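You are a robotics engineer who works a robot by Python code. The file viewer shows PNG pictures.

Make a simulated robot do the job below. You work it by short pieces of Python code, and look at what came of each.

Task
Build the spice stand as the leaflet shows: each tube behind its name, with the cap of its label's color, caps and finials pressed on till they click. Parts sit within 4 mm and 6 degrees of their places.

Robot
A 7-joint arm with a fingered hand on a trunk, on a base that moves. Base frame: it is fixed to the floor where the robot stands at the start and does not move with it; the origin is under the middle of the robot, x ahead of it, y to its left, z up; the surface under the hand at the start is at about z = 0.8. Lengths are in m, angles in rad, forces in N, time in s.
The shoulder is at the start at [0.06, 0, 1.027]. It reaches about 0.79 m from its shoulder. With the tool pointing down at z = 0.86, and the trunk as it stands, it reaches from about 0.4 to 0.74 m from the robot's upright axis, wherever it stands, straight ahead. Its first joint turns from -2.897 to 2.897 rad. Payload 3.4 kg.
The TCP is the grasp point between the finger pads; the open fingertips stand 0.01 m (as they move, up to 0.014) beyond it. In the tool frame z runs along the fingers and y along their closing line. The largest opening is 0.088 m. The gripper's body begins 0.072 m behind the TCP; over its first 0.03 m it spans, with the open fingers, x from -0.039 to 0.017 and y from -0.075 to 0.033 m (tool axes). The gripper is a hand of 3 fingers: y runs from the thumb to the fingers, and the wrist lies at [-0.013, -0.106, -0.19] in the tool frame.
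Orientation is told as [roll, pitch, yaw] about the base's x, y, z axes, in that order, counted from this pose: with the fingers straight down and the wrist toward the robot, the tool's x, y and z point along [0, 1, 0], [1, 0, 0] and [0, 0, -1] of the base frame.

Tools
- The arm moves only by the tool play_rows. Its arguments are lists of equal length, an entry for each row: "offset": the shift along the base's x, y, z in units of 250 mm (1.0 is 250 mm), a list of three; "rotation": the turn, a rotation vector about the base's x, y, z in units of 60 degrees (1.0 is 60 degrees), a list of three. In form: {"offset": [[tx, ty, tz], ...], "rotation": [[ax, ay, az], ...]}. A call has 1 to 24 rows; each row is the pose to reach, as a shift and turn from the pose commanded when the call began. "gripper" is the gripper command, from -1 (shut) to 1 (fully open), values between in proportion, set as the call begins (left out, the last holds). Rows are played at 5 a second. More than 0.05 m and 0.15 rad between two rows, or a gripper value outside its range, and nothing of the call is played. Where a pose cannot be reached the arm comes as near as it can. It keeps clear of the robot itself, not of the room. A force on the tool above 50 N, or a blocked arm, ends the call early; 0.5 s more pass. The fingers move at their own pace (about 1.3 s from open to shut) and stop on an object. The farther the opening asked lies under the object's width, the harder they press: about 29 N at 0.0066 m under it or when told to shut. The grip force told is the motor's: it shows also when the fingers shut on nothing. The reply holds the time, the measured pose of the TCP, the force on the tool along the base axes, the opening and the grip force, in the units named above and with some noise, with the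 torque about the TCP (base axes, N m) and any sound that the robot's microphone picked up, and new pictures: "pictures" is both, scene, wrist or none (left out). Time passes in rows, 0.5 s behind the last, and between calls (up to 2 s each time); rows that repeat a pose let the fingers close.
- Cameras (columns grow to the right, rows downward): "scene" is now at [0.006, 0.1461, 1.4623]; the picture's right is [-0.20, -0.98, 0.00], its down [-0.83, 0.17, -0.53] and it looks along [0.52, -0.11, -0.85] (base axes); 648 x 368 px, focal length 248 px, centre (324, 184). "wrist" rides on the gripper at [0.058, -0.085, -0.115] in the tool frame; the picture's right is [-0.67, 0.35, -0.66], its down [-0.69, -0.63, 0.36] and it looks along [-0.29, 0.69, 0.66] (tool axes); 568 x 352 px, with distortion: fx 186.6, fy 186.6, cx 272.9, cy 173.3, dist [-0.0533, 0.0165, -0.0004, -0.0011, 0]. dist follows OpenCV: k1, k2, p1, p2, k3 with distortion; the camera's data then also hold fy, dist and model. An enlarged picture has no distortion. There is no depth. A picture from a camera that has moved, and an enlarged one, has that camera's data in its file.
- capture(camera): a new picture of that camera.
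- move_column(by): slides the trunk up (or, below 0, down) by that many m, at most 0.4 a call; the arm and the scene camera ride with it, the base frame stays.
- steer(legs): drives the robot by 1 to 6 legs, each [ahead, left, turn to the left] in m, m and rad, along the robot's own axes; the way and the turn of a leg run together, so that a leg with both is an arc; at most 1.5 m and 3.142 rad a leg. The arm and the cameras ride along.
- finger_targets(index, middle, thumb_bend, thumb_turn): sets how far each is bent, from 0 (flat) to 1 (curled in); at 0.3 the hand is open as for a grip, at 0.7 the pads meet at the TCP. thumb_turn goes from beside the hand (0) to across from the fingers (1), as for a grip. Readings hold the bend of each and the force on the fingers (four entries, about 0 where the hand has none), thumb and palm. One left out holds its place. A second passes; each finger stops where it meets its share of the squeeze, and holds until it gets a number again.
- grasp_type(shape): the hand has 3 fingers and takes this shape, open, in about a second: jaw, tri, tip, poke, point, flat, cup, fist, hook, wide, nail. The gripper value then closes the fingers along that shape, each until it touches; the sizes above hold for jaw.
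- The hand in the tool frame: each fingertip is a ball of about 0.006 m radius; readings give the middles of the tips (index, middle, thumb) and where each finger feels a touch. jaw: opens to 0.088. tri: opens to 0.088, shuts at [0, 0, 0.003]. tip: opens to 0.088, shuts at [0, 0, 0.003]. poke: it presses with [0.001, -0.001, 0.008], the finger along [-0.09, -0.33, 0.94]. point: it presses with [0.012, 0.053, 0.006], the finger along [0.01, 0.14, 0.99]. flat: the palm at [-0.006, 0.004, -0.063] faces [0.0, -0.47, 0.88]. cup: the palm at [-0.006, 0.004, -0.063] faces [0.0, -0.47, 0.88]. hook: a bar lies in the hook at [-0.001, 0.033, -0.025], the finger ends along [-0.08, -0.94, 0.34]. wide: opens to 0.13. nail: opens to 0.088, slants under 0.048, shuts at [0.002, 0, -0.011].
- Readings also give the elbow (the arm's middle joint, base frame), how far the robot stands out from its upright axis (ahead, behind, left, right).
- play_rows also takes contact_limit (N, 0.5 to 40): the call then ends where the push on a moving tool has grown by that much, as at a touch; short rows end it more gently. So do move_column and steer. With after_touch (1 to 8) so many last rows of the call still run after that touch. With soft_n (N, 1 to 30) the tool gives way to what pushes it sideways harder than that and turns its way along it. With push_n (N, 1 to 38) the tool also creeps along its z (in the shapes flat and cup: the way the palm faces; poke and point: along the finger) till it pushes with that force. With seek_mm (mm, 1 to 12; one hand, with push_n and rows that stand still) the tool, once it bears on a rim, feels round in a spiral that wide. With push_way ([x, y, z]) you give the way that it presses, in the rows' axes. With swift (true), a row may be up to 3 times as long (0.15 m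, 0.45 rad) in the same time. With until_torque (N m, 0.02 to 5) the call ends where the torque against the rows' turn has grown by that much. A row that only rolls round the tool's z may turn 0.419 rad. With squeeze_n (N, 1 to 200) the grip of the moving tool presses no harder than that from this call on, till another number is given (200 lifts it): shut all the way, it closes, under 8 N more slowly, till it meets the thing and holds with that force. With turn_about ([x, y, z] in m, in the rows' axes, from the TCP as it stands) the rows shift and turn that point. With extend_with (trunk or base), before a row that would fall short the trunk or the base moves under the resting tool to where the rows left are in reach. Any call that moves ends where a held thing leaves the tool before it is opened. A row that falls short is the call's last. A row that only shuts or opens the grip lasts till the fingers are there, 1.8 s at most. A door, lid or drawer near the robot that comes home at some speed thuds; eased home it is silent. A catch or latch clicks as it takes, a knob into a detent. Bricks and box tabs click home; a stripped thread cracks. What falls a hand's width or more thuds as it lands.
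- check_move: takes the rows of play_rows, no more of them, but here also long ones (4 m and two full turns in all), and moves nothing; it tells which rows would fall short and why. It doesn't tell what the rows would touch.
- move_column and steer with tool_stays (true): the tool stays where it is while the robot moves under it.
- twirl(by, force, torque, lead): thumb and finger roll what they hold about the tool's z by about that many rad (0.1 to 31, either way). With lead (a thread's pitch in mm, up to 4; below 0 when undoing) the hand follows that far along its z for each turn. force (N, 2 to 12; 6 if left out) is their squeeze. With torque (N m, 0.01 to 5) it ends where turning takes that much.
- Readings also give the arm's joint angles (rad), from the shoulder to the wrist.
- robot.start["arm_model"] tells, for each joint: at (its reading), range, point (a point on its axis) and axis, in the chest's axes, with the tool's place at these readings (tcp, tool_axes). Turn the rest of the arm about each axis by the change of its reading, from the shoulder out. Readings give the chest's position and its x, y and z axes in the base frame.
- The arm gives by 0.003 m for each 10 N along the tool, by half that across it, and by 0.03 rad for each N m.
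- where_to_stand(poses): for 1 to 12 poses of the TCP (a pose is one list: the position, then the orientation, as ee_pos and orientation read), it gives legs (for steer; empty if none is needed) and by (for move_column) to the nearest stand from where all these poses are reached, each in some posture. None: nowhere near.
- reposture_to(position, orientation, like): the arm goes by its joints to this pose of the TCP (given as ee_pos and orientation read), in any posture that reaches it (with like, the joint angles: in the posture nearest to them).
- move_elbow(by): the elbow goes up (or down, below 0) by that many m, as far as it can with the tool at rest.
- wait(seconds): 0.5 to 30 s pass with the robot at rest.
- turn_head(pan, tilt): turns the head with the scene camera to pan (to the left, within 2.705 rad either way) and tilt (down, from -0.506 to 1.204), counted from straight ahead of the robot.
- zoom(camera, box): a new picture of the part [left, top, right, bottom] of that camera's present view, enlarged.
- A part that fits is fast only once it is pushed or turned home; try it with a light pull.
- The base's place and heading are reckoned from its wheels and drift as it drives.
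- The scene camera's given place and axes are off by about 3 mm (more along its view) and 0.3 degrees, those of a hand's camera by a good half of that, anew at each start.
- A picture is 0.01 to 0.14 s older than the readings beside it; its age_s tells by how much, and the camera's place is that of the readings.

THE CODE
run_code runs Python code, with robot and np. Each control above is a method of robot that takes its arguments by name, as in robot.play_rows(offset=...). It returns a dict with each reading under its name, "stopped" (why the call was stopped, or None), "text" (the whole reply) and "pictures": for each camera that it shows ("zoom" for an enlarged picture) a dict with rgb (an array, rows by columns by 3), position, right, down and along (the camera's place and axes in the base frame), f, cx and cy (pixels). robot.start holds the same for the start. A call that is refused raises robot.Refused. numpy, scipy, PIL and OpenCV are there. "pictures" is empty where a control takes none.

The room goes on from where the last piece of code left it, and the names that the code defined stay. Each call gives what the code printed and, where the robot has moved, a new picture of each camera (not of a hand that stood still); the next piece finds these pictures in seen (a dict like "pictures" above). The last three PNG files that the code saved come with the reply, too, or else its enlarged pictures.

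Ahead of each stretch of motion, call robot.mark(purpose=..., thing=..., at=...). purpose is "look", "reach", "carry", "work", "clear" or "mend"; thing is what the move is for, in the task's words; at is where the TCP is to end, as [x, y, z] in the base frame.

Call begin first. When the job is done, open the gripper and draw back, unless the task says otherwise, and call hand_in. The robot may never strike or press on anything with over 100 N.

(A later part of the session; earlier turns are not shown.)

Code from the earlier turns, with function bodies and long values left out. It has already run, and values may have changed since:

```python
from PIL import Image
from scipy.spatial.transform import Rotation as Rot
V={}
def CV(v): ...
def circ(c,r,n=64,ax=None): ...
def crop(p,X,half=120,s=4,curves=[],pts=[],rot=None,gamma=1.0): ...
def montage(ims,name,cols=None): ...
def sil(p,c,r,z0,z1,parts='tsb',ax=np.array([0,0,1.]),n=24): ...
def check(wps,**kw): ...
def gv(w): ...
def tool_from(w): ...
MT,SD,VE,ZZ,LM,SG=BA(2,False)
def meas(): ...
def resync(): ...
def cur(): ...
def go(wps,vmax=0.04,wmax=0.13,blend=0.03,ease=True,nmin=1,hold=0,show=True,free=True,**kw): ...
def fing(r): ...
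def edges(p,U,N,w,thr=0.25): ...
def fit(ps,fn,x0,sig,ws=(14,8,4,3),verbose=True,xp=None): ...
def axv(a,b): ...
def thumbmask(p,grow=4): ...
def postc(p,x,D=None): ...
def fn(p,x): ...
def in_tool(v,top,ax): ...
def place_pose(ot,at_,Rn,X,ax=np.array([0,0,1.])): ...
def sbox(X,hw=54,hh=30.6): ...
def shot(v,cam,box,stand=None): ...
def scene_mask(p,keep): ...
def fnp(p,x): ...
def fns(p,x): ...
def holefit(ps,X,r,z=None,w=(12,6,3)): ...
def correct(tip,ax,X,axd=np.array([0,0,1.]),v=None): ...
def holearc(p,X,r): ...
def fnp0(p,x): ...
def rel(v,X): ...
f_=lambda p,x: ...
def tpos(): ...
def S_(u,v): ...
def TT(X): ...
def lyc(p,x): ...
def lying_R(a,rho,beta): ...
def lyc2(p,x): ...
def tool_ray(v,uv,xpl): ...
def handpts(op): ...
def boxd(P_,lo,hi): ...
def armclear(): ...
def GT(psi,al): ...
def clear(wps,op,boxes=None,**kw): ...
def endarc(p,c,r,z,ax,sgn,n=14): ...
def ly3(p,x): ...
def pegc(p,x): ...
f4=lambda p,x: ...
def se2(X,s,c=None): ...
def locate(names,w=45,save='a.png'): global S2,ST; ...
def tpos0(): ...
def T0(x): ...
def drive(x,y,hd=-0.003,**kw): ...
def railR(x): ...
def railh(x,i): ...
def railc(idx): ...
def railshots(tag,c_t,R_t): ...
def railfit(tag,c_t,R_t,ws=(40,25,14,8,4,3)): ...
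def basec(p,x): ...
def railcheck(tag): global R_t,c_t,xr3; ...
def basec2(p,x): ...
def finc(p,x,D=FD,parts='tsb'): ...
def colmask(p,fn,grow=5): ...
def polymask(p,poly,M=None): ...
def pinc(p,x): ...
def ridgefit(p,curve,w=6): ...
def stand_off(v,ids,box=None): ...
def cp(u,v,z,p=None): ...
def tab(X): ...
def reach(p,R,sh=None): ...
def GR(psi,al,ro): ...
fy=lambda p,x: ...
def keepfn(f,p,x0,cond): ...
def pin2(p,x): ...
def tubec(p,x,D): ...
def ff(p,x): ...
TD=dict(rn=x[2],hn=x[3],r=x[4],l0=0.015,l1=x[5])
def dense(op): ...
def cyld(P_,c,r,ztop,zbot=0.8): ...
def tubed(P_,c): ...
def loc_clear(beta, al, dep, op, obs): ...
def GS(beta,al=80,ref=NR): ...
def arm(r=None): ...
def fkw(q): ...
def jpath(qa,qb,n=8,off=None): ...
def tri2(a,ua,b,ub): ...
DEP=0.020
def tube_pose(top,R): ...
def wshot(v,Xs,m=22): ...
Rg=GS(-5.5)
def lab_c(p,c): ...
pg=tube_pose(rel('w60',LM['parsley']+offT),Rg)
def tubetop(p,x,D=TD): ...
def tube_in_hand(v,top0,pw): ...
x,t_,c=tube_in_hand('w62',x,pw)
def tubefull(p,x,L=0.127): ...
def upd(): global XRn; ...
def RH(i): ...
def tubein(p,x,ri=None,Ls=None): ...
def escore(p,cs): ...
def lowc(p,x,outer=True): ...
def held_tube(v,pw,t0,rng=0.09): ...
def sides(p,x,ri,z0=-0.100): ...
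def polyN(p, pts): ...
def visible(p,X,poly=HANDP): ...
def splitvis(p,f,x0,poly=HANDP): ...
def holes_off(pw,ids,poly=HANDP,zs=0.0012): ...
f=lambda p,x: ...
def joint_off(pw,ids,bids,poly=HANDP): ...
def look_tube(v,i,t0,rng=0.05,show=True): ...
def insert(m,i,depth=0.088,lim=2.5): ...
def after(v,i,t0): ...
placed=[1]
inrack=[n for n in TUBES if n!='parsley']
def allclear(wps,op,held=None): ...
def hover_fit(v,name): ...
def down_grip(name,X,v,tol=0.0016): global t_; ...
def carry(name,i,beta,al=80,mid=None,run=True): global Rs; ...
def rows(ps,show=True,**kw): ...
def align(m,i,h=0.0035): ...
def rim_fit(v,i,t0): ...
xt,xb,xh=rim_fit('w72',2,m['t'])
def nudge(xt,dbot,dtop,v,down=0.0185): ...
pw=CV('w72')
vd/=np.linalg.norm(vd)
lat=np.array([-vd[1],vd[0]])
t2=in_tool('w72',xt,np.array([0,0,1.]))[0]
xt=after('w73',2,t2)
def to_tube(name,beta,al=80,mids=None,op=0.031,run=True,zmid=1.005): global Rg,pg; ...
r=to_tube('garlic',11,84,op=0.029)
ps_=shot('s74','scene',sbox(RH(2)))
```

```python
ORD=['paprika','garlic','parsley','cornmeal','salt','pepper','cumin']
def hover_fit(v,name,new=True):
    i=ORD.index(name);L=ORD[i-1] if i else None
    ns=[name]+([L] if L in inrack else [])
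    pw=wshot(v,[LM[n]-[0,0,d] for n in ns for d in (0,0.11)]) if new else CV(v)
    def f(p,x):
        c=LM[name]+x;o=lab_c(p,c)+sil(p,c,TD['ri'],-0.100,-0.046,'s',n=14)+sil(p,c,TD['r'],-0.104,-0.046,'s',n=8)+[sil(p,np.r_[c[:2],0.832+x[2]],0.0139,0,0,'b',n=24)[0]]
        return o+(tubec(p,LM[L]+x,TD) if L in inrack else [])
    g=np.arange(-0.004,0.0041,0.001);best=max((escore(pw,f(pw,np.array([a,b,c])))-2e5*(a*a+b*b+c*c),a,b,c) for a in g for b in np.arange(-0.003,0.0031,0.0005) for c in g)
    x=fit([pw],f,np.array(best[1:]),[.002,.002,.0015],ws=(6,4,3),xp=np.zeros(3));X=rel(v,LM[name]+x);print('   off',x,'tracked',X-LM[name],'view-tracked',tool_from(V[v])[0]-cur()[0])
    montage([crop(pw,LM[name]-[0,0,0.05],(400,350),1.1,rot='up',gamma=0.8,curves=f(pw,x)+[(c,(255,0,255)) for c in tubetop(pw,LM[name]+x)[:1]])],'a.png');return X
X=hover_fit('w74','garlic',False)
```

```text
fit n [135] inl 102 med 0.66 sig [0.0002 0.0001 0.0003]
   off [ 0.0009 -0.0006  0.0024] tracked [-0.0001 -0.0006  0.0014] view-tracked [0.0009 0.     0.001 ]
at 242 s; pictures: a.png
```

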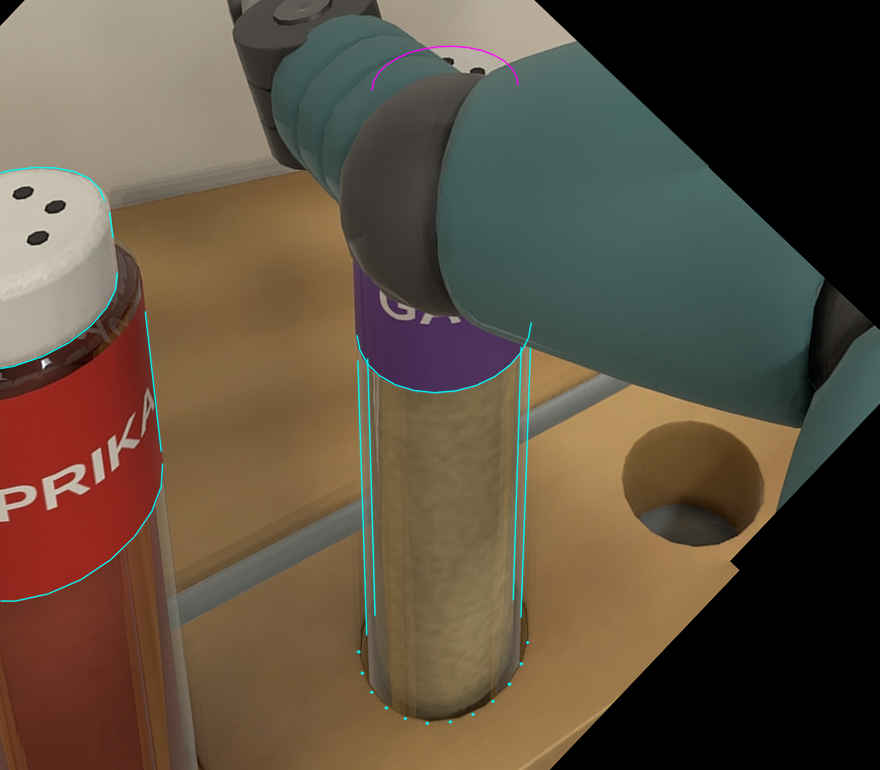

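```python
AXT=np.array([0,-0.0004,0.0029])
def down_grip(name,X,v,tol=0.0016,**kw):
    global t_
    pg=tube_pose(X,Rg)
    r=go([(pg+[0,0,0.028],Rg),(pg,Rg)],vmax=0.005,blend=0.004,contact_limit=3.0,**kw);arm()
    pw=wshot(v,[LM[name]-[0,0,d] for d in (-0.005,0.04)],30)
    pt,Rt_=tool_from(V[v]);up=Rt_.T@np.array([0,0,1.]);c0=pt+Rt_@AXT+[0,0,DEP]
    xs=[fit([pw],tubetop,c0+[0,0,d],[.002,.002,.002],ws=(16,10,6,4),verbose=False) for d in (-0.002,0,0.002)]
    x,t_,c=tube_in_hand(v,max(xs,key=lambda x:escore(pw,tubetop(pw,x))),pw)
    montage([crop(pw,LM[name]-[0,0,0.015],(200,170),1.8,rot='up',curves=tubetop(pw,x))],'b.png')
    e=c-[0,-0.0004,0.0028];e[0]=t_[0]-0.0203
    if r['stopped'] or abs(e[0])>0.003 or np.abs(e[1:]).max()>0.004: print('CHECK',e);return False
    if abs(e[2])>0.001 or abs(e[1])>tol:
        p,R=cur();d=R@np.array([0,e[1],e[2]])*0.9;d[2]=0;r=go([(p+d,R)],show=False);t_=t_-R.T@d;print('   trimmed',d)
    r=go([cur()],gripper=-1,free=False);fing(r)
    return r['finger_force']>3 and 0.015<r['finger_gap']<0.027
ok=down_grip('garlic',X,'w75',gripper=gv(0.034));print(ok)
if ok:
    r=carry('garlic',3,8,84)
    m=look_tube('w76',3,t_,0.09)
```

```text
t: 244.8 | stopped: None | ee_pos: [0.9705, 0.3729, 0.9203] | orientation: [1.468, 0.001, -0.75] | force: [-0.5, -0.1, 0.0] | moment: [0.03, -0.02, 0.01] | finger_gap: 0.0337 | finger_force: 0.0 | finger forces: [0.1, 0.1, 0.0, 0.1, 0.0, 0.1] | joint angles: [-0.297, 1.246, 0.127, 0.941, 0.871, -0.808, 0.733] | chest position: [0.3283, -0.0907, 1.0277] | robot x, y, heading: [0.3286, -0.0903, 0.415]
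   >> joints allow a turn about the tool's z of: [2.269, -1.571] / stops so far: 1
   meas-cmd mm [-0.4 -1.2 -0.1] deg [ 0.13  0.03 -0.37]
   elbow(table) [ 0.567 -0.139  1.075] links [[0.32, -0.22, 1.028], [0.565, -0.142, 1.079], [0.66, -0.105, 1.05], [0.818, -0.035, 0.929]]
   fit n [49] inl 38 med 0.48 sig [0.0007 0.0002 0.0003]
   top [0.9707 0.3771 0.9408] tool [ 0.0201 -0.002   0.0018] axis at x=0 [ 0.     -0.0019  0.0039]
   trimmed [-0.0004  0.0016  0.    ]
t: 246.8 | stopped: None | ee_pos: [0.9707, 0.3755, 0.9194] | orientation: [1.468, 0.001, -0.75] | force: [1.0, -0.6, 0.3] | moment: [0.02, 0.02, -0.01] | finger_gap: 0.0237 | finger_force: 6.4 | finger forces: [3.5, 1.4, 0.0, 0.0, 4.9, 0.0] | joint angles: [-0.298, 1.251, 0.129, 0.932, 0.874, -0.808, 0.728] | chest position: [0.3283, -0.0906, 1.0277] | robot x, y, heading: [0.3286, -0.0903, 0.415]
   >> mean force: [-0.11, -0.1, -0.01] / touch: [[0.0052, 0.0124, 0.0027], [-0.0092, 0.0129, 0.0038], [-0.0001, -0.0112, 0.0018]] / joints allow a turn about the tool's z of: [2.269, -1.571] / stops so far: 1
   meas-cmd mm [ 0.2 -0.3 -0.4] deg [ 0.06  0.02 -0.2 ]
   tips [[0.0056, 0.0171, 0.0033], [-0.009, 0.0183, 0.0029], [0.0004, -0.0156, 0.0017]] bend [0.6, 0.6, 0.6, 1.0]
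True
   clear mm {'h2': (5.0, 'thumb'), 'paprika': (13.3, 'thumb')}
15 rows: every row is in reach
t: 251.7 | stopped: None | ee_pos: [0.6172, 0.2461, 1.0095] | orientation: [1.467, -0.002, -0.899] | force: [0.1, -0.2, 0.2] | moment: [0.02, -0.01, 0.01] | finger_gap: 0.022 | finger_force: 6.2 | finger forces: [3.3, 1.8, 0.1, 0.1, 5.0, 0.0] | joint angles: [-0.628, 0.272, 0.463, 2.388, 1.464, -1.555, 0.991] | chest position: [0.3277, -0.0911, 1.0266] | robot x, y, heading: [0.3286, -0.0903, 0.415]
   >> touch: [[0.0045, 0.0123, 0.0032], [-0.009, 0.0122, 0.004], [-0.0006, -0.0126, 0.0015]] / joints allow a turn about the tool's z of: [1.92, -1.222] / stops so far: 1
   meas-cmd mm [-1.7 -0.  -0.7] deg [-0.03 -0.1   0.24]
   tips [[0.0053, 0.0158, 0.0034], [-0.0092, 0.0171, 0.0025], [-0.0014, -0.0168, 0.002]] bend [0.6, 0.6, 0.59, 1.0]
   elbow(table) [ 0.392 -0.15   1.271] links [[0.319, -0.22, 1.027], [0.391, -0.15, 1.27], [0.421, -0.077, 1.2], [0.451, 0.024, 1.017]]
   fit n [92] inl 76 med 0.34 sig [0.0006 0.0001 0.0002 0.0039 0.0011]
   tilt deg [-0.39  0.32] top_t [ 0.0201 -0.0006  0.0001] ax_t [ 0.9944 -0.0075 -0.1052] axis at x=0 [-0.0004  0.0023]
   fit n [124] inl 95 med 0.67 sig [0.0004 0.0001 0.0006 0.0003]
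   holes off [-0.0021 -0.0002 -0.0005  0.0014] bottom-rail hole [ 0.0006 -0.0011  0.0061] bottom - base hole [ 0.0007 -0.0017  0.0767]
at 252 s; pictures: scene, wrist, b.png, a.png
```

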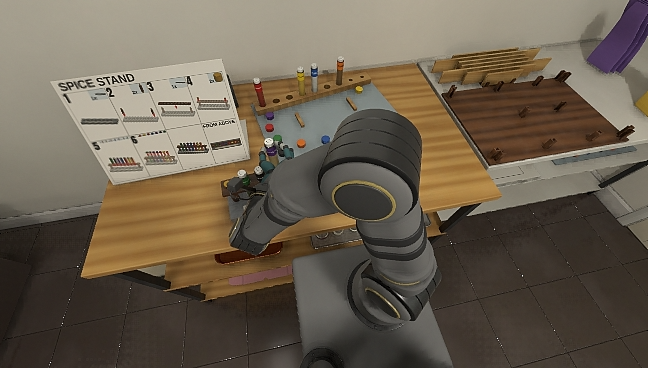

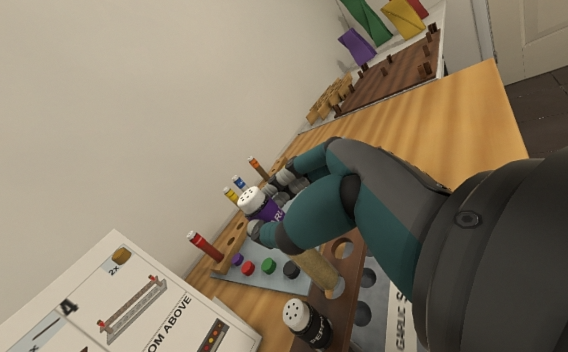

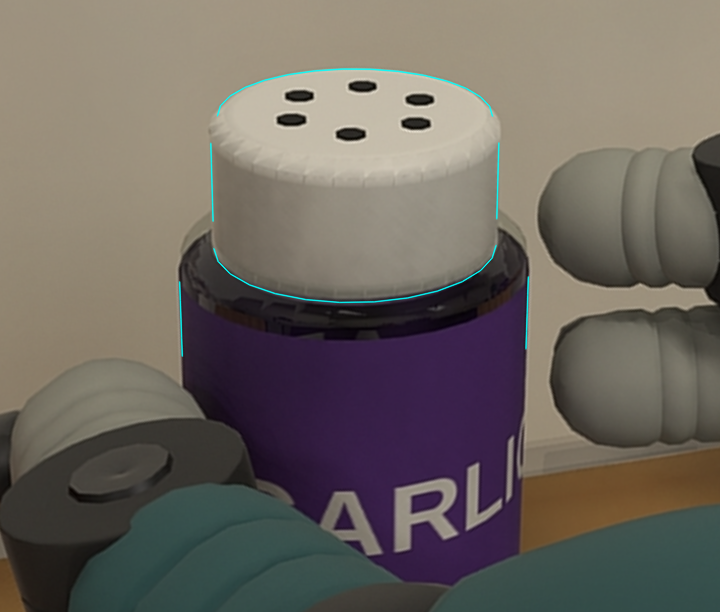

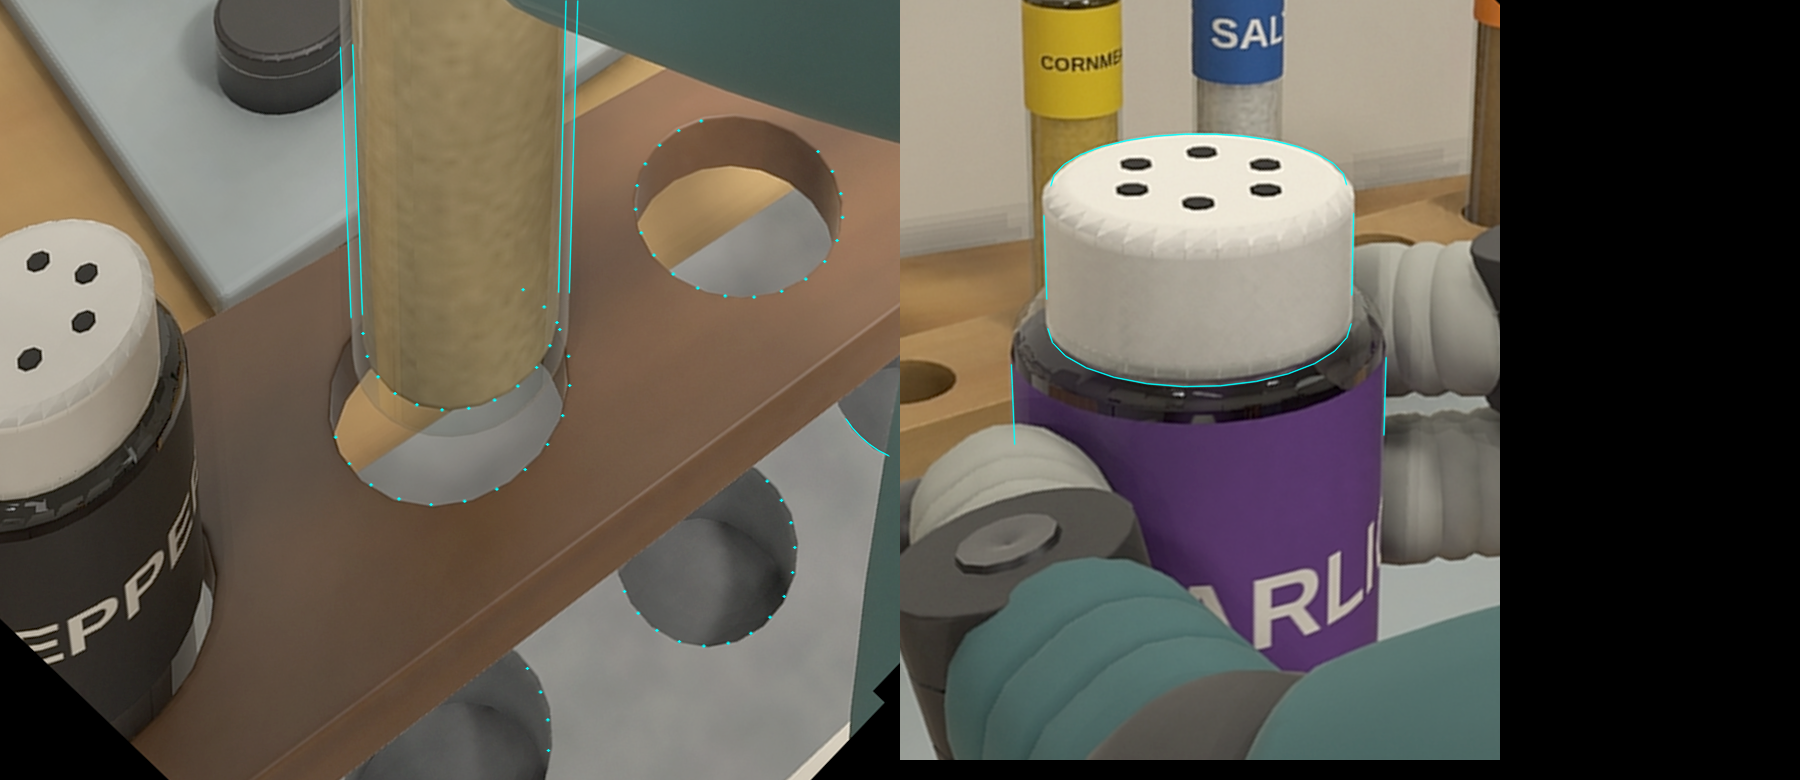

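```python
def good(m,i,tol=0.0022):
    e=m['bot']-RH(i)-m['o'];return np.linalg.norm(e[:2])<tol and np.degrees(np.arccos(m['ax'][2]))<1.6 and 0.0005<e[2]<0.007
r=align(m,3);m=look_tube('w77',3,m['t'],0.04)
if good(m,3):
    Image.open('a.png').save('b.png')
    r=insert(m,3);xt=after('w78',3,m['t'])
```

```text
t: 252.6 | stopped: None | ee_pos: [0.6183, 0.248, 1.0077] | orientation: [1.461, 0.002, -0.898] | force: [1.4, 0.5, -0.6] | moment: [0.02, -0.02, -0.03] | finger_gap: 0.022 | finger_force: 5.8 | finger forces: [3.3, 1.6, 0.0, 0.1, 5.0, 0.0] | joint angles: [-0.627, 0.276, 0.463, 2.386, 1.466, -1.548, 0.99] | chest position: [0.3277, -0.0911, 1.0266] | robot x, y, heading: [0.3286, -0.0903, 0.415]
   >> touch: [[0.0043, 0.0126, 0.0034], [-0.0094, 0.0122, 0.0032], [-0.0007, -0.0122, 0.0015]] / joints allow a turn about the tool's z of: [1.92, -1.396] / stops so far: 1
   meas-cmd mm [-0.   0.2 -0.4] deg [-0.39 -0.01  0.25]
   tips [[0.0053, 0.0158, 0.0034], [-0.0092, 0.0171, 0.0025], [-0.0014, -0.0168, 0.002]] bend [0.6, 0.6, 0.59, 1.0]
   fit n [89] inl 76 med 0.3 sig [0.0007 0.0001 0.0003 0.0042 0.0012]
   tilt deg [0.12 0.38] top_t [ 0.0201 -0.0005  0.0003] ax_t [ 0.9944 -0.0072 -0.105 ] axis at x=0 [-0.0003  0.0024]
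   fit n [119] inl 91 med 0.61 sig [0.0004 0.0001 0.0006 0.0003]
   holes off [-0.0009 -0.0004 -0.0018  0.0011] bottom-rail hole [ 0.0001 -0.0009  0.0042] bottom - base hole [ 0.0002 -0.0014  0.0747]
t: 257.2 | stopped: stopped in row 19: the force on the tool changed by as much as was asked; the commanded pose now lies on the row's line, as far along as the tool got | ee_pos: [0.6186, 0.2476, 0.9182] | orientation: [1.464, 0.009, -0.9] | force: [-0.1, 0.1, 0.4] | moment: [0.0, -0.01, -0.01] | finger_gap: 0.0216 | finger_force: 5.8 | finger forces: [3.8, 1.4, 0.0, 0.1, 5.4, 0.0] | joint angles: [-0.684, 0.653, 0.384, 2.309, 1.361, -1.663, 1.258] | chest position: [0.3276, -0.091, 1.0265] | robot x, y, heading: [0.3286, -0.0903, 0.415]
   >> touch: [[0.0046, 0.0122, 0.0029], [-0.0087, 0.012, 0.0026], [-0.0003, -0.0127, 0.0017]] / joints allow a turn about the tool's z of: [1.396, -0.524] / stops so far: 1 / stopped in row 19: the force on the tool changed by as much as was asked; the commanded pose now lies on the row's line, as far along as the tool got
   meas-cmd mm [0.8 0.6 2.6] deg [-0.22  0.2   0.09]
   tips [[0.0053, 0.0158, 0.0034], [-0.0092, 0.0171, 0.0025], [0.0001, -0.0165, 0.0026]] bend [0.61, 0.6, 0.6, 1.0]
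   bottom below rail top mm 85.4
   top [0.6213 0.2505 0.938 ] top - hole [0.0006 0.0017 0.1154] in tool [ 0.0207 -0.0003  0.0009]
at 257 s; pictures: scene, wrist, b.png, a.png
```

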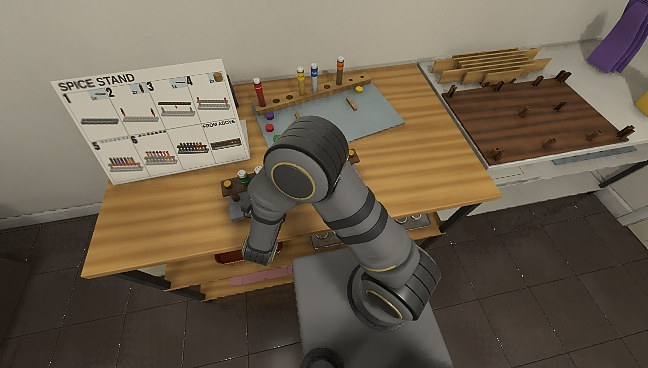

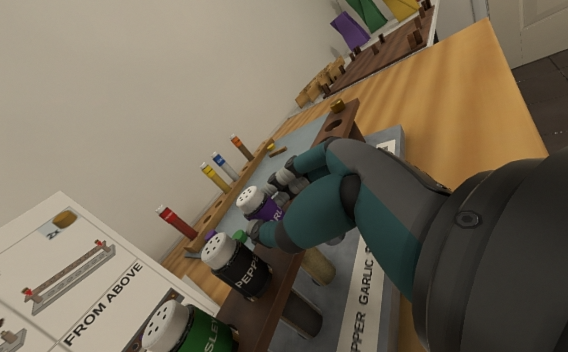

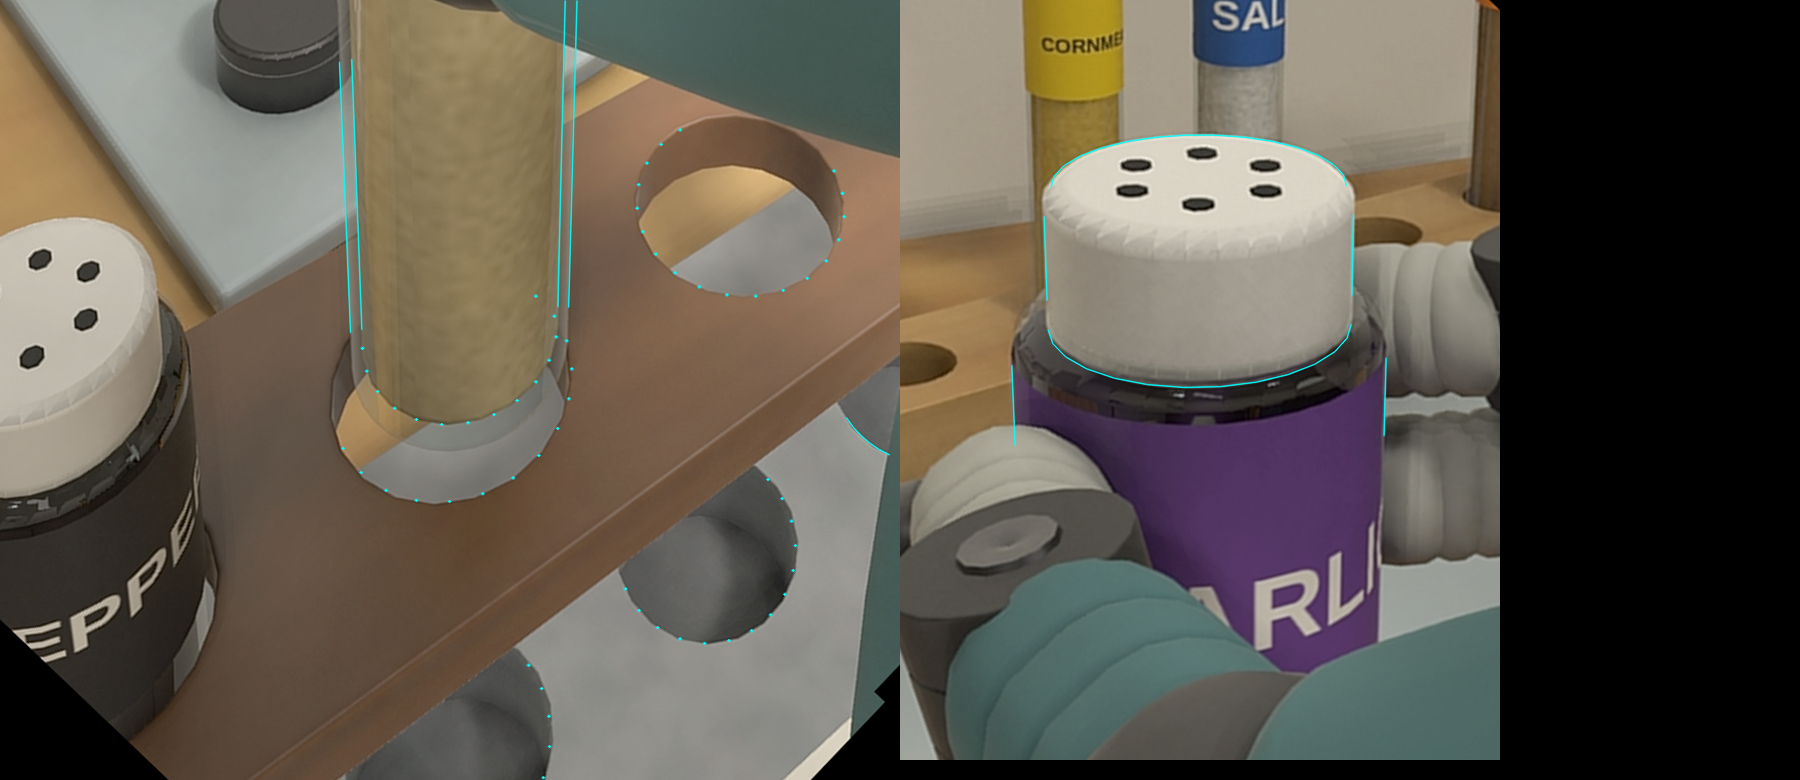

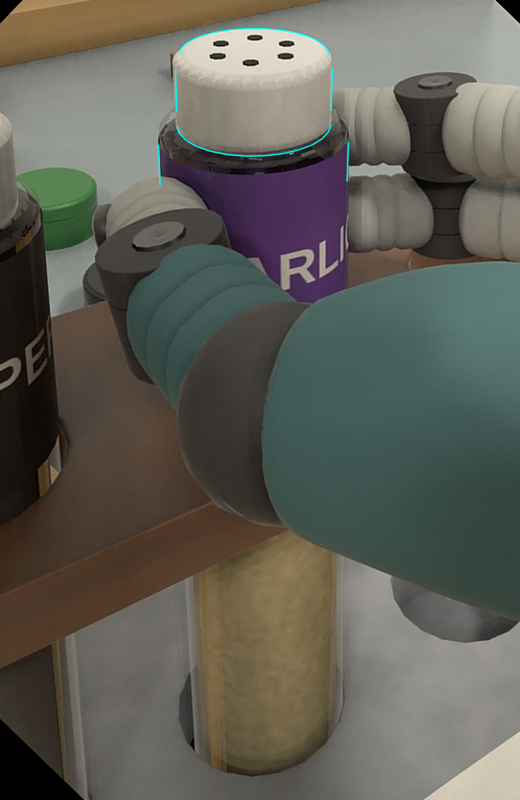

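```python
placed.append(3)
robot.mark(purpose='clear',thing='garlic tube',at=list(cur()[0]+[0,0,0.055]))
r=go([cur()],gripper=gv(0.031),free=False);fing(r)
r=to_tube('salt',8,84,op=0.031)
X=hover_fit('w79','salt')
```

```text
t: 258.4 | stopped: None | ee_pos: [0.6188, 0.2477, 0.9183] | orientation: [1.464, 0.009, -0.9] | force: [0.4, 0.3, -0.2] | moment: [0.0, 0.01, 0.0] | finger_gap: 0.03 | finger_force: 0.0 | finger forces: [0.1, 0.0, 0.0, 0.1, 0.0, 0.0] | joint angles: [-0.684, 0.651, 0.384, 2.309, 1.361, -1.663, 1.258] | chest position: [0.3277, -0.091, 1.0266] | robot x, y, heading: [0.3286, -0.0903, 0.415]
   >> mean force: [-0.04, -0.05, -0.04] / joints allow a turn about the tool's z of: [1.396, -0.524] / stops so far: 1
   meas-cmd mm [0.1 0.1 0.1] deg [-0.  0. -0.]
   tips [[0.0045, 0.0204, 0.0036], [-0.0094, 0.0215, 0.0035], [0.0, -0.0224, 0.0013]] bend [0.56, 0.56, 0.56, 1.0]
   clear mm {'h2': (-0.2, 'thumb'), 'h3': (3.0, 'idx'), 'cornmeal': (9.2, 'thumb'), 'salt': (2.6, 'thumb')}
16 rows: every row is in reach
t: 262.9 | stopped: None | ee_pos: [1.0623, 0.2475, 0.9593] | orientation: [1.469, 0.002, -0.801] | force: [0.9, 0.5, 0.0] | moment: [0.02, 0.01, 0.01] | finger_gap: 0.0309 | finger_force: 0.1 | finger forces: [0.1, 0.1, 0.1, 0.0, 0.0, 0.1] | joint angles: [-0.08, 1.155, 0.007, 0.97, 0.717, -0.595, 0.911] | chest position: [0.3276, -0.0904, 1.0283] | robot x, y, heading: [0.3286, -0.0903, 0.415]
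   >> joints allow a turn about the tool's z of: [1.396, -1.222] / stops so far: 1
   meas-cmd mm [-1.2 -1.4 -0.7] deg [ 0.18 -0.08 -0.31]
   elbow(table) [ 0.573 -0.2    1.102] links [[0.319, -0.219, 1.029], [0.571, -0.2, 1.102], [0.673, -0.192, 1.079], [0.852, -0.177, 0.968]]
   fit n [131] inl 98 med 0.61 sig [0.0002 0.0001 0.0003]
   off [ 0.0001 -0.0006  0.0008] tracked [0.0004 0.0009 0.0009] view-tracked [-0.0003 -0.0015 -0.0001]
at 263 s; pictures: scene, wrist, a.png
```

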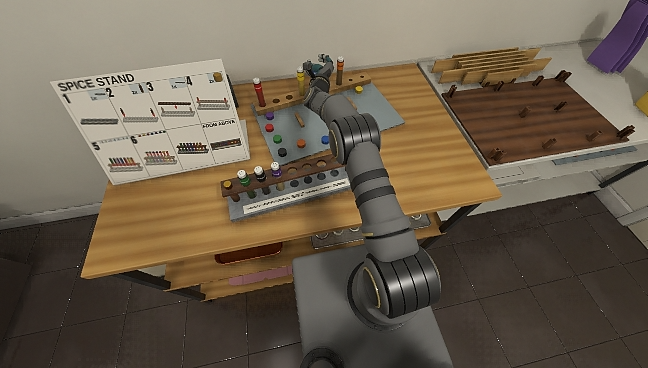

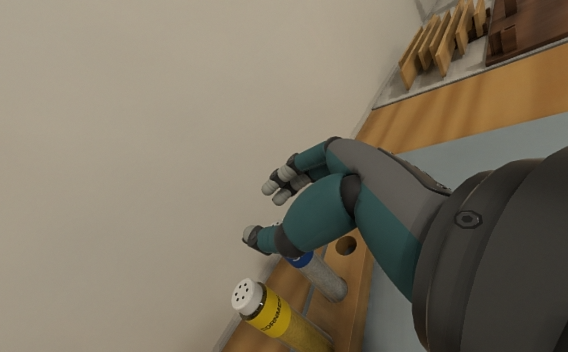

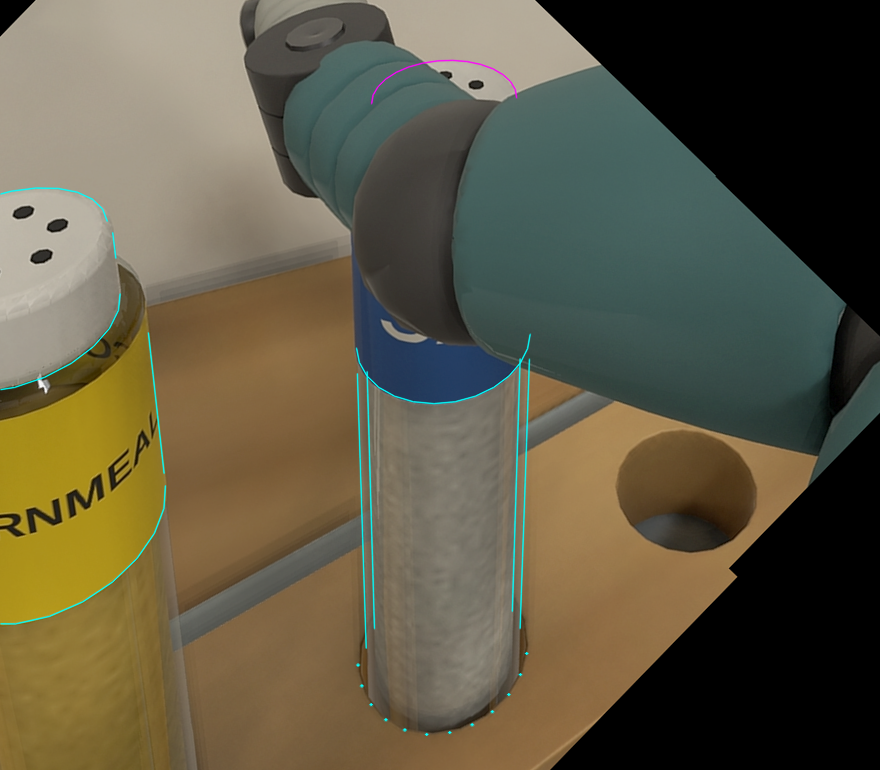

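```python
X=0.5*(X+LM['salt']+[0,-0.0005,0.001])
ok=down_grip('salt',X,'w80');print(ok)
if ok:
    r=carry('salt',4,6,84)
    if r.get('ee_pos') is not None and abs(cur()[0][2]-1.01)<0.02: m=look_tube('w81',4,t_,0.09)
```

```text
t: 265.3 | stopped: None | ee_pos: [1.0645, 0.2488, 0.9199] | orientation: [1.47, 0.002, -0.801] | force: [-1.0, 0.4, -0.1] | moment: [0.04, -0.01, 0.01] | finger_gap: 0.0309 | finger_force: 0.1 | finger forces: [0.0, 0.1, 0.0, 0.0, 0.1, 0.0] | joint angles: [-0.08, 1.271, 0.01, 0.89, 0.686, -0.623, 0.948] | chest position: [0.3276, -0.0904, 1.0283] | robot x, y, heading: [0.3286, -0.0903, 0.415]
   >> joints allow a turn about the tool's z of: [1.396, -0.873] / stops so far: 1
   meas-cmd mm [-0.4 -0.9  0.2] deg [ 0.2  -0.08 -0.23]
   elbow(table) [ 0.576 -0.198  1.074] links [[0.319, -0.219, 1.029], [0.578, -0.2, 1.073], [0.679, -0.191, 1.046], [0.854, -0.176, 0.928]]
   fit n [49] inl 38 med 0.55 sig [0.0008 0.0001 0.0003]
   top [1.0635 0.2486 0.9408] tool [ 0.02   -0.0012  0.0003] axis at x=0 [ 0.     -0.0011  0.0023]
t: 266.6 | stopped: None | ee_pos: [1.0644, 0.2487, 0.9197] | orientation: [1.469, 0.002, -0.801] | force: [-0.2, -0.1, -0.8] | moment: [0.0, 0.0, -0.03] | finger_gap: 0.0189 | finger_force: 6.1 | finger forces: [3.9, 2.2, 0.0, 0.0, 6.1, 0.0] | joint angles: [-0.08, 1.271, 0.01, 0.89, 0.686, -0.623, 0.948] | chest position: [0.3276, -0.0904, 1.0283] | robot x, y, heading: [0.3286, -0.0903, 0.415]
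   >> mean force: [-0.06, -0.14, 0.27] / touch: [[0.0053, 0.012, 0.0029], [-0.0093, 0.0114, 0.0023], [-0.0006, -0.0132, 0.0027]] / joints allow a turn about the tool's z of: [1.396, -0.873] / stops so far: 1
   meas-cmd mm [-0.4 -0.6 -0.1] deg [ 0.1  -0.03 -0.16]
   tips [[0.0057, 0.0146, 0.0036], [-0.0104, 0.0163, 0.0039], [-0.0005, -0.0168, 0.0028]] bend [0.61, 0.61, 0.61, 1.0]
True
   clear mm {'h3': (4.5, 'thumb'), 'cornmeal': (12.7, 'thumb')}
17 rows: every row is in reach
t: 271.4 | stopped: None | ee_pos: [0.6403, 0.2088, 1.0086] | orientation: [1.471, 0.001, -0.937] | force: [-0.5, -0.1, -0.4] | moment: [-0.01, -0.03, 0.01] | finger_gap: 0.0183 | finger_force: 5.6 | finger forces: [3.4, 2.4, 0.1, 0.1, 5.9, 0.1] | joint angles: [-0.578, 0.19, 0.412, 2.492, 1.436, -1.492, 1.03] | chest position: [0.3277, -0.0907, 1.0279] | robot x, y, heading: [0.3286, -0.0903, 0.415]
   >> touch: [[0.0051, 0.0113, 0.0024], [-0.01, 0.0101, 0.0037], [-0.0013, -0.013, 0.0028]] / joints allow a turn about the tool's z of: [1.571, -0.698] / stops so far: 1
   meas-cmd mm [-0.3 -0.1 -1.1] deg [ 0.26 -0.1   0.02]
   tips [[0.0057, 0.0146, 0.0036], [-0.0096, 0.0148, 0.0041], [-0.0011, -0.0178, 0.0029]] bend [0.61, 0.61, 0.61, 1.0]
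   elbow(table) [ 0.382 -0.166  1.276] links [[0.319, -0.22, 1.028], [0.379, -0.165, 1.278], [0.417, -0.099, 1.206], [0.459, -0.01, 1.018]]
   fit n [94] inl 81 med 0.31 sig [0.0006 0.0001 0.0002 0.0041 0.0011]
   tilt deg [-0.25  0.48] top_t [ 0.0201 -0.0019 -0.    ] ax_t [ 0.9949 -0.0134 -0.0998] axis at x=0 [-0.0016  0.002 ]
   fit n [121] inl 93 med 0.58 sig [0.0004 0.0001 0.0005 0.0003]
   holes off [-0.0011  0.0003 -0.0013  0.0006] bottom-rail hole [ 0.0008 -0.0013  0.0068] bottom - base hole [ 0.0006 -0.002   0.0774]
at 271 s; pictures: scene, wrist, b.png, a.png
```

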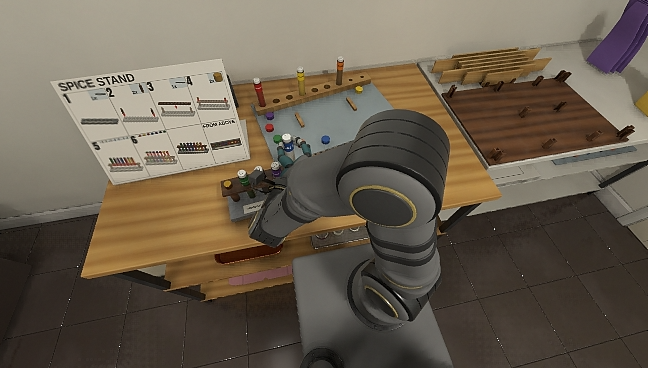

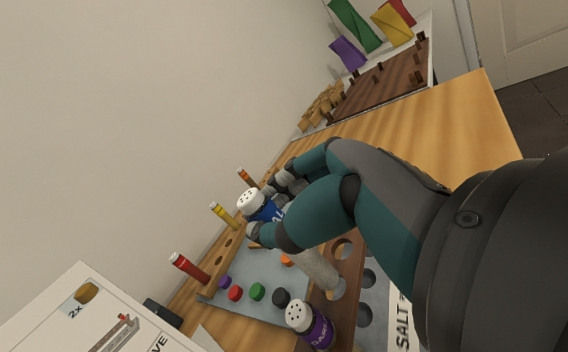

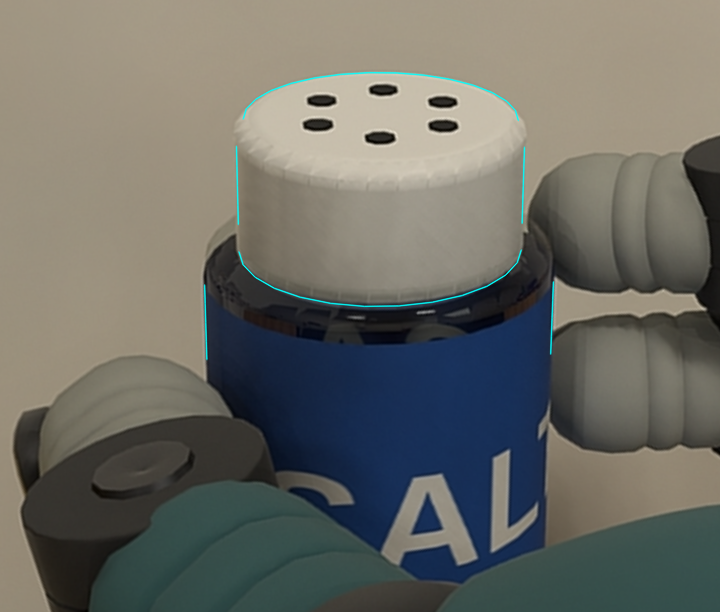

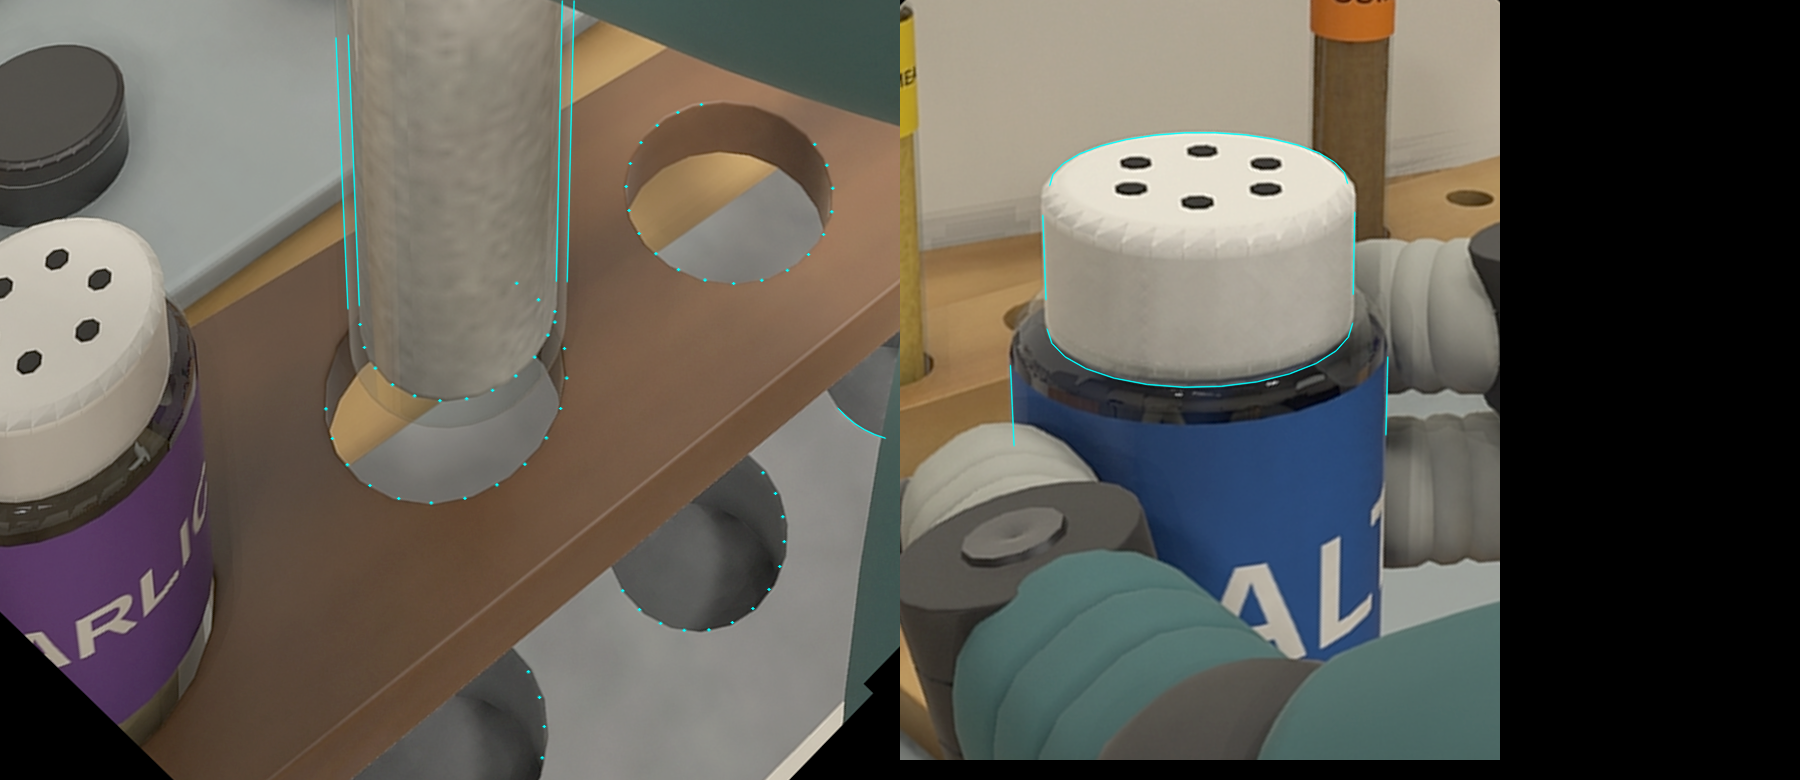

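```python
r=align(m,4);m=look_tube('w82',4,m['t'],0.04)
if good(m,4):
    r=insert(m,4);xt=after('w83',4,m['t'])
```

```text
t: 272.3 | stopped: None | ee_pos: [0.6392, 0.2099, 1.007] | orientation: [1.472, 0.008, -0.937] | force: [1.0, 0.4, -0.8] | moment: [0.04, 0.04, 0.0] | finger_gap: 0.0183 | finger_force: 6.4 | finger forces: [3.4, 2.4, 0.0, 0.0, 5.9, 0.0] | joint angles: [-0.581, 0.204, 0.412, 2.489, 1.433, -1.497, 1.045] | chest position: [0.3277, -0.0906, 1.0279] | robot x, y, heading: [0.3286, -0.0903, 0.415]
   >> touch: [[0.0051, 0.0109, 0.0028], [-0.0098, 0.0108, 0.003], [-0.0008, -0.0128, 0.0026]] / joints allow a turn about the tool's z of: [1.571, -0.873] / stops so far: 1
   meas-cmd mm [-0.5 -0.1  0.9] deg [-0.01 -0.27  0.05]
   tips [[0.0057, 0.0146, 0.0036], [-0.0096, 0.0148, 0.0041], [-0.0011, -0.0178, 0.0029]] bend [0.61, 0.61, 0.61, 1.0]
   fit n [94] inl 82 med 0.31 sig [0.0006 0.0001 0.0002 0.004  0.0012]
   tilt deg [-0.3   0.31] top_t [ 0.0201 -0.0019 -0.    ] ax_t [ 0.995  -0.0137 -0.0988] axis at x=0 [-0.0016  0.002 ]
   fit n [120] inl 72 med 0.8 sig [0.0004 0.0001 0.0006 0.0003]
   holes off [-0.0008 -0.0008  0.0001  0.0012] bottom-rail hole [0.0008 0.0004 0.0036] bottom - base hole [ 0.0006 -0.0003  0.0742]
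t: 276.3 | stopped: stopped in row 18: the force on the tool changed by as much as was asked; the commanded pose now lies on the row's line, as far along as the tool got | ee_pos: [0.6398, 0.2088, 0.9334] | orientation: [1.47, 0.016, -0.938] | force: [-0.2, 0.1, -0.1] | moment: [0.0, 0.05, -0.01] | finger_gap: 0.0179 | finger_force: 5.8 | finger forces: [3.0, 2.5, 0.0, 0.0, 5.6, 0.0] | joint angles: [-0.616, 0.536, 0.356, 2.436, 1.344, -1.611, 1.293] | chest position: [0.3277, -0.0906, 1.0278] | robot x, y, heading: [0.3286, -0.0903, 0.415]
   >> touch: [[0.0044, 0.0112, 0.0028], [-0.0097, 0.012, 0.0029], [0.0005, -0.0127, 0.003]] / joints allow a turn about the tool's z of: [0.873, -0.349] / stops so far: 1 / stopped in row 18: the force on the tool changed by as much as was asked; the commanded pose now lies on the row's line, as far along as the tool got
   meas-cmd mm [-0.3  0.2 17.7] deg [ 0.09 -0.02 -0.02]
   tips [[0.0057, 0.0146, 0.0036], [-0.0096, 0.0148, 0.0041], [0.0, -0.0163, 0.002]] bend [0.62, 0.61, 0.61, 1.0]
   bottom below rail top mm 70.3
   top [0.6366 0.2124 0.955 ] top - hole [-0.0056  0.0007  0.1324] in tool [ 0.0222 -0.0047 -0.0036]
at 276 s; pictures: scene, wrist, a.png
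```

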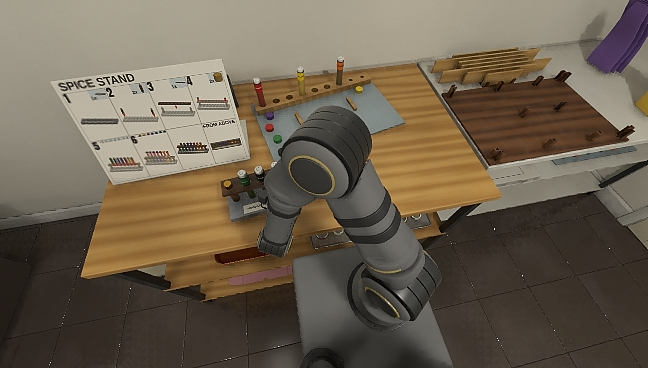

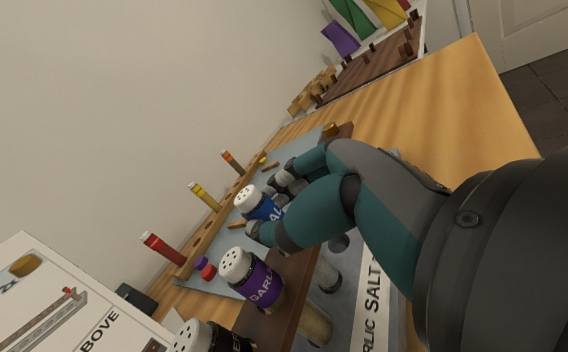

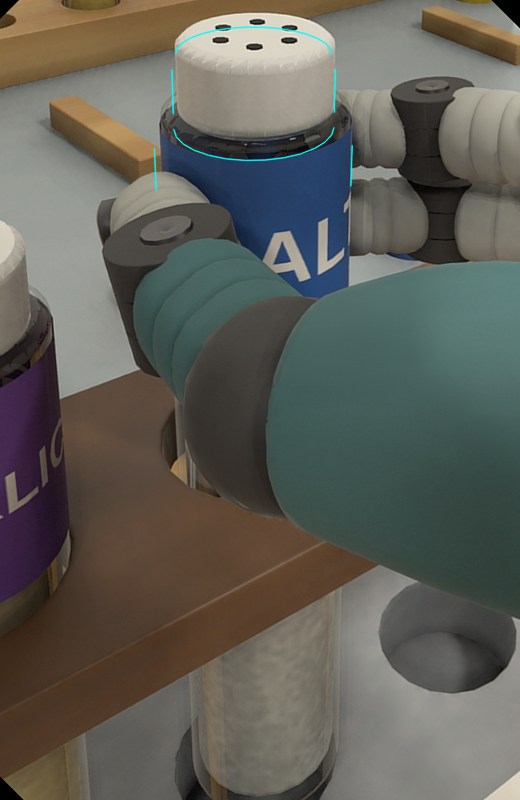

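```python
def topfit(v,t0):
    pw=CV(v);pt,Rt_=tool_from(V[v]);up=Rt_.T@np.array([0,0,1.])
    xs=[fit([pw],tubetop,pt+Rt_@(t0+up*d),[.002,.002,.002],ws=(12,8,4),verbose=False) for d in (-0.0015,0,0.0015,0.003,0.0045,0.006)]
    return max(xs,key=lambda x:escore(pw,tubetop(pw,x)))
def rim_fit(v,i,t0):
    pw=CV(v);xt=topfit(v,t0)
    H=LM['h%d'%i];fh=lambda p,x:holearc(p,np.r_[x,H[2]],0.0134)
    g=np.arange(-0.004,0.0041,0.0005)
    H2=LM['h%d'%min(i+1,7)];fh2=lambda p,x:fh(p,x)+([circ(np.r_[x+H2[:2]-H[:2],H[2]],0.0134,40)] if i<7 else [])
    best=max((escore(pw,fh2(pw,H[:2]+[a,b])),a,b) for a in g for b in g)
    xh=fit([pw],fh2,H[:2]+best[1:],[.003,.003],ws=(4,3))
    def fb(p,x):
        c=np.r_[x,H[2]];ax=xt-c;ax/=np.linalg.norm(ax)
        return sil(p,c,TD['ri'],0.006,0.022,'s',ax,8)+sil(p,c,0.0124,0.003,0.022,'s',ax,8)+sil(p,c,TD['ri'],0.004,0,'b',ax,24)+sil(p,c,0.0121,0.0003,0,'b',ax,24)
    g=np.arange(-0.006,0.0061,0.0004);best=max((escore(pw,fb(pw,xh+[a,b])),a,b) for a in g for b in g)
    xb=fit([pw],fb,xh+best[1:],[.003,.003],ws=(3,3))
    print('   top',xt,'hole',xh-H[:2],'bottom-hole',xb-xh,'top-hole',xt[:2]-xh,'bottom z',xt[2]-TD['L'])
    montage([crop(pw,H+[0,0,0.005],(130,110),3,rot='up',gamma=0.6),crop(pw,H+[0,0,0.005],(130,110),3,rot='up',gamma=0.6,curves=fh2(pw,xh)+[(c,(255,0,255)) for c in fb(pw,xb)])],'a.png');return xt,xb,xh
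xt,xb,xh=rim_fit('w83',4,m['t'])
```

```text
fit n [70] inl 62 med 0.47 sig [0.0001 0.0001]
   fit n [62] inl 46 med 0.67 sig [0.0001 0.0001]
   top [0.6411 0.2121 0.9554] hole [-0.0015  0.0007] bottom-hole [ 0.0016 -0.0017] top-hole [ 0.0004 -0.0003] bottom z 0.824448578830199
at 276 s; pictures: a.png
```

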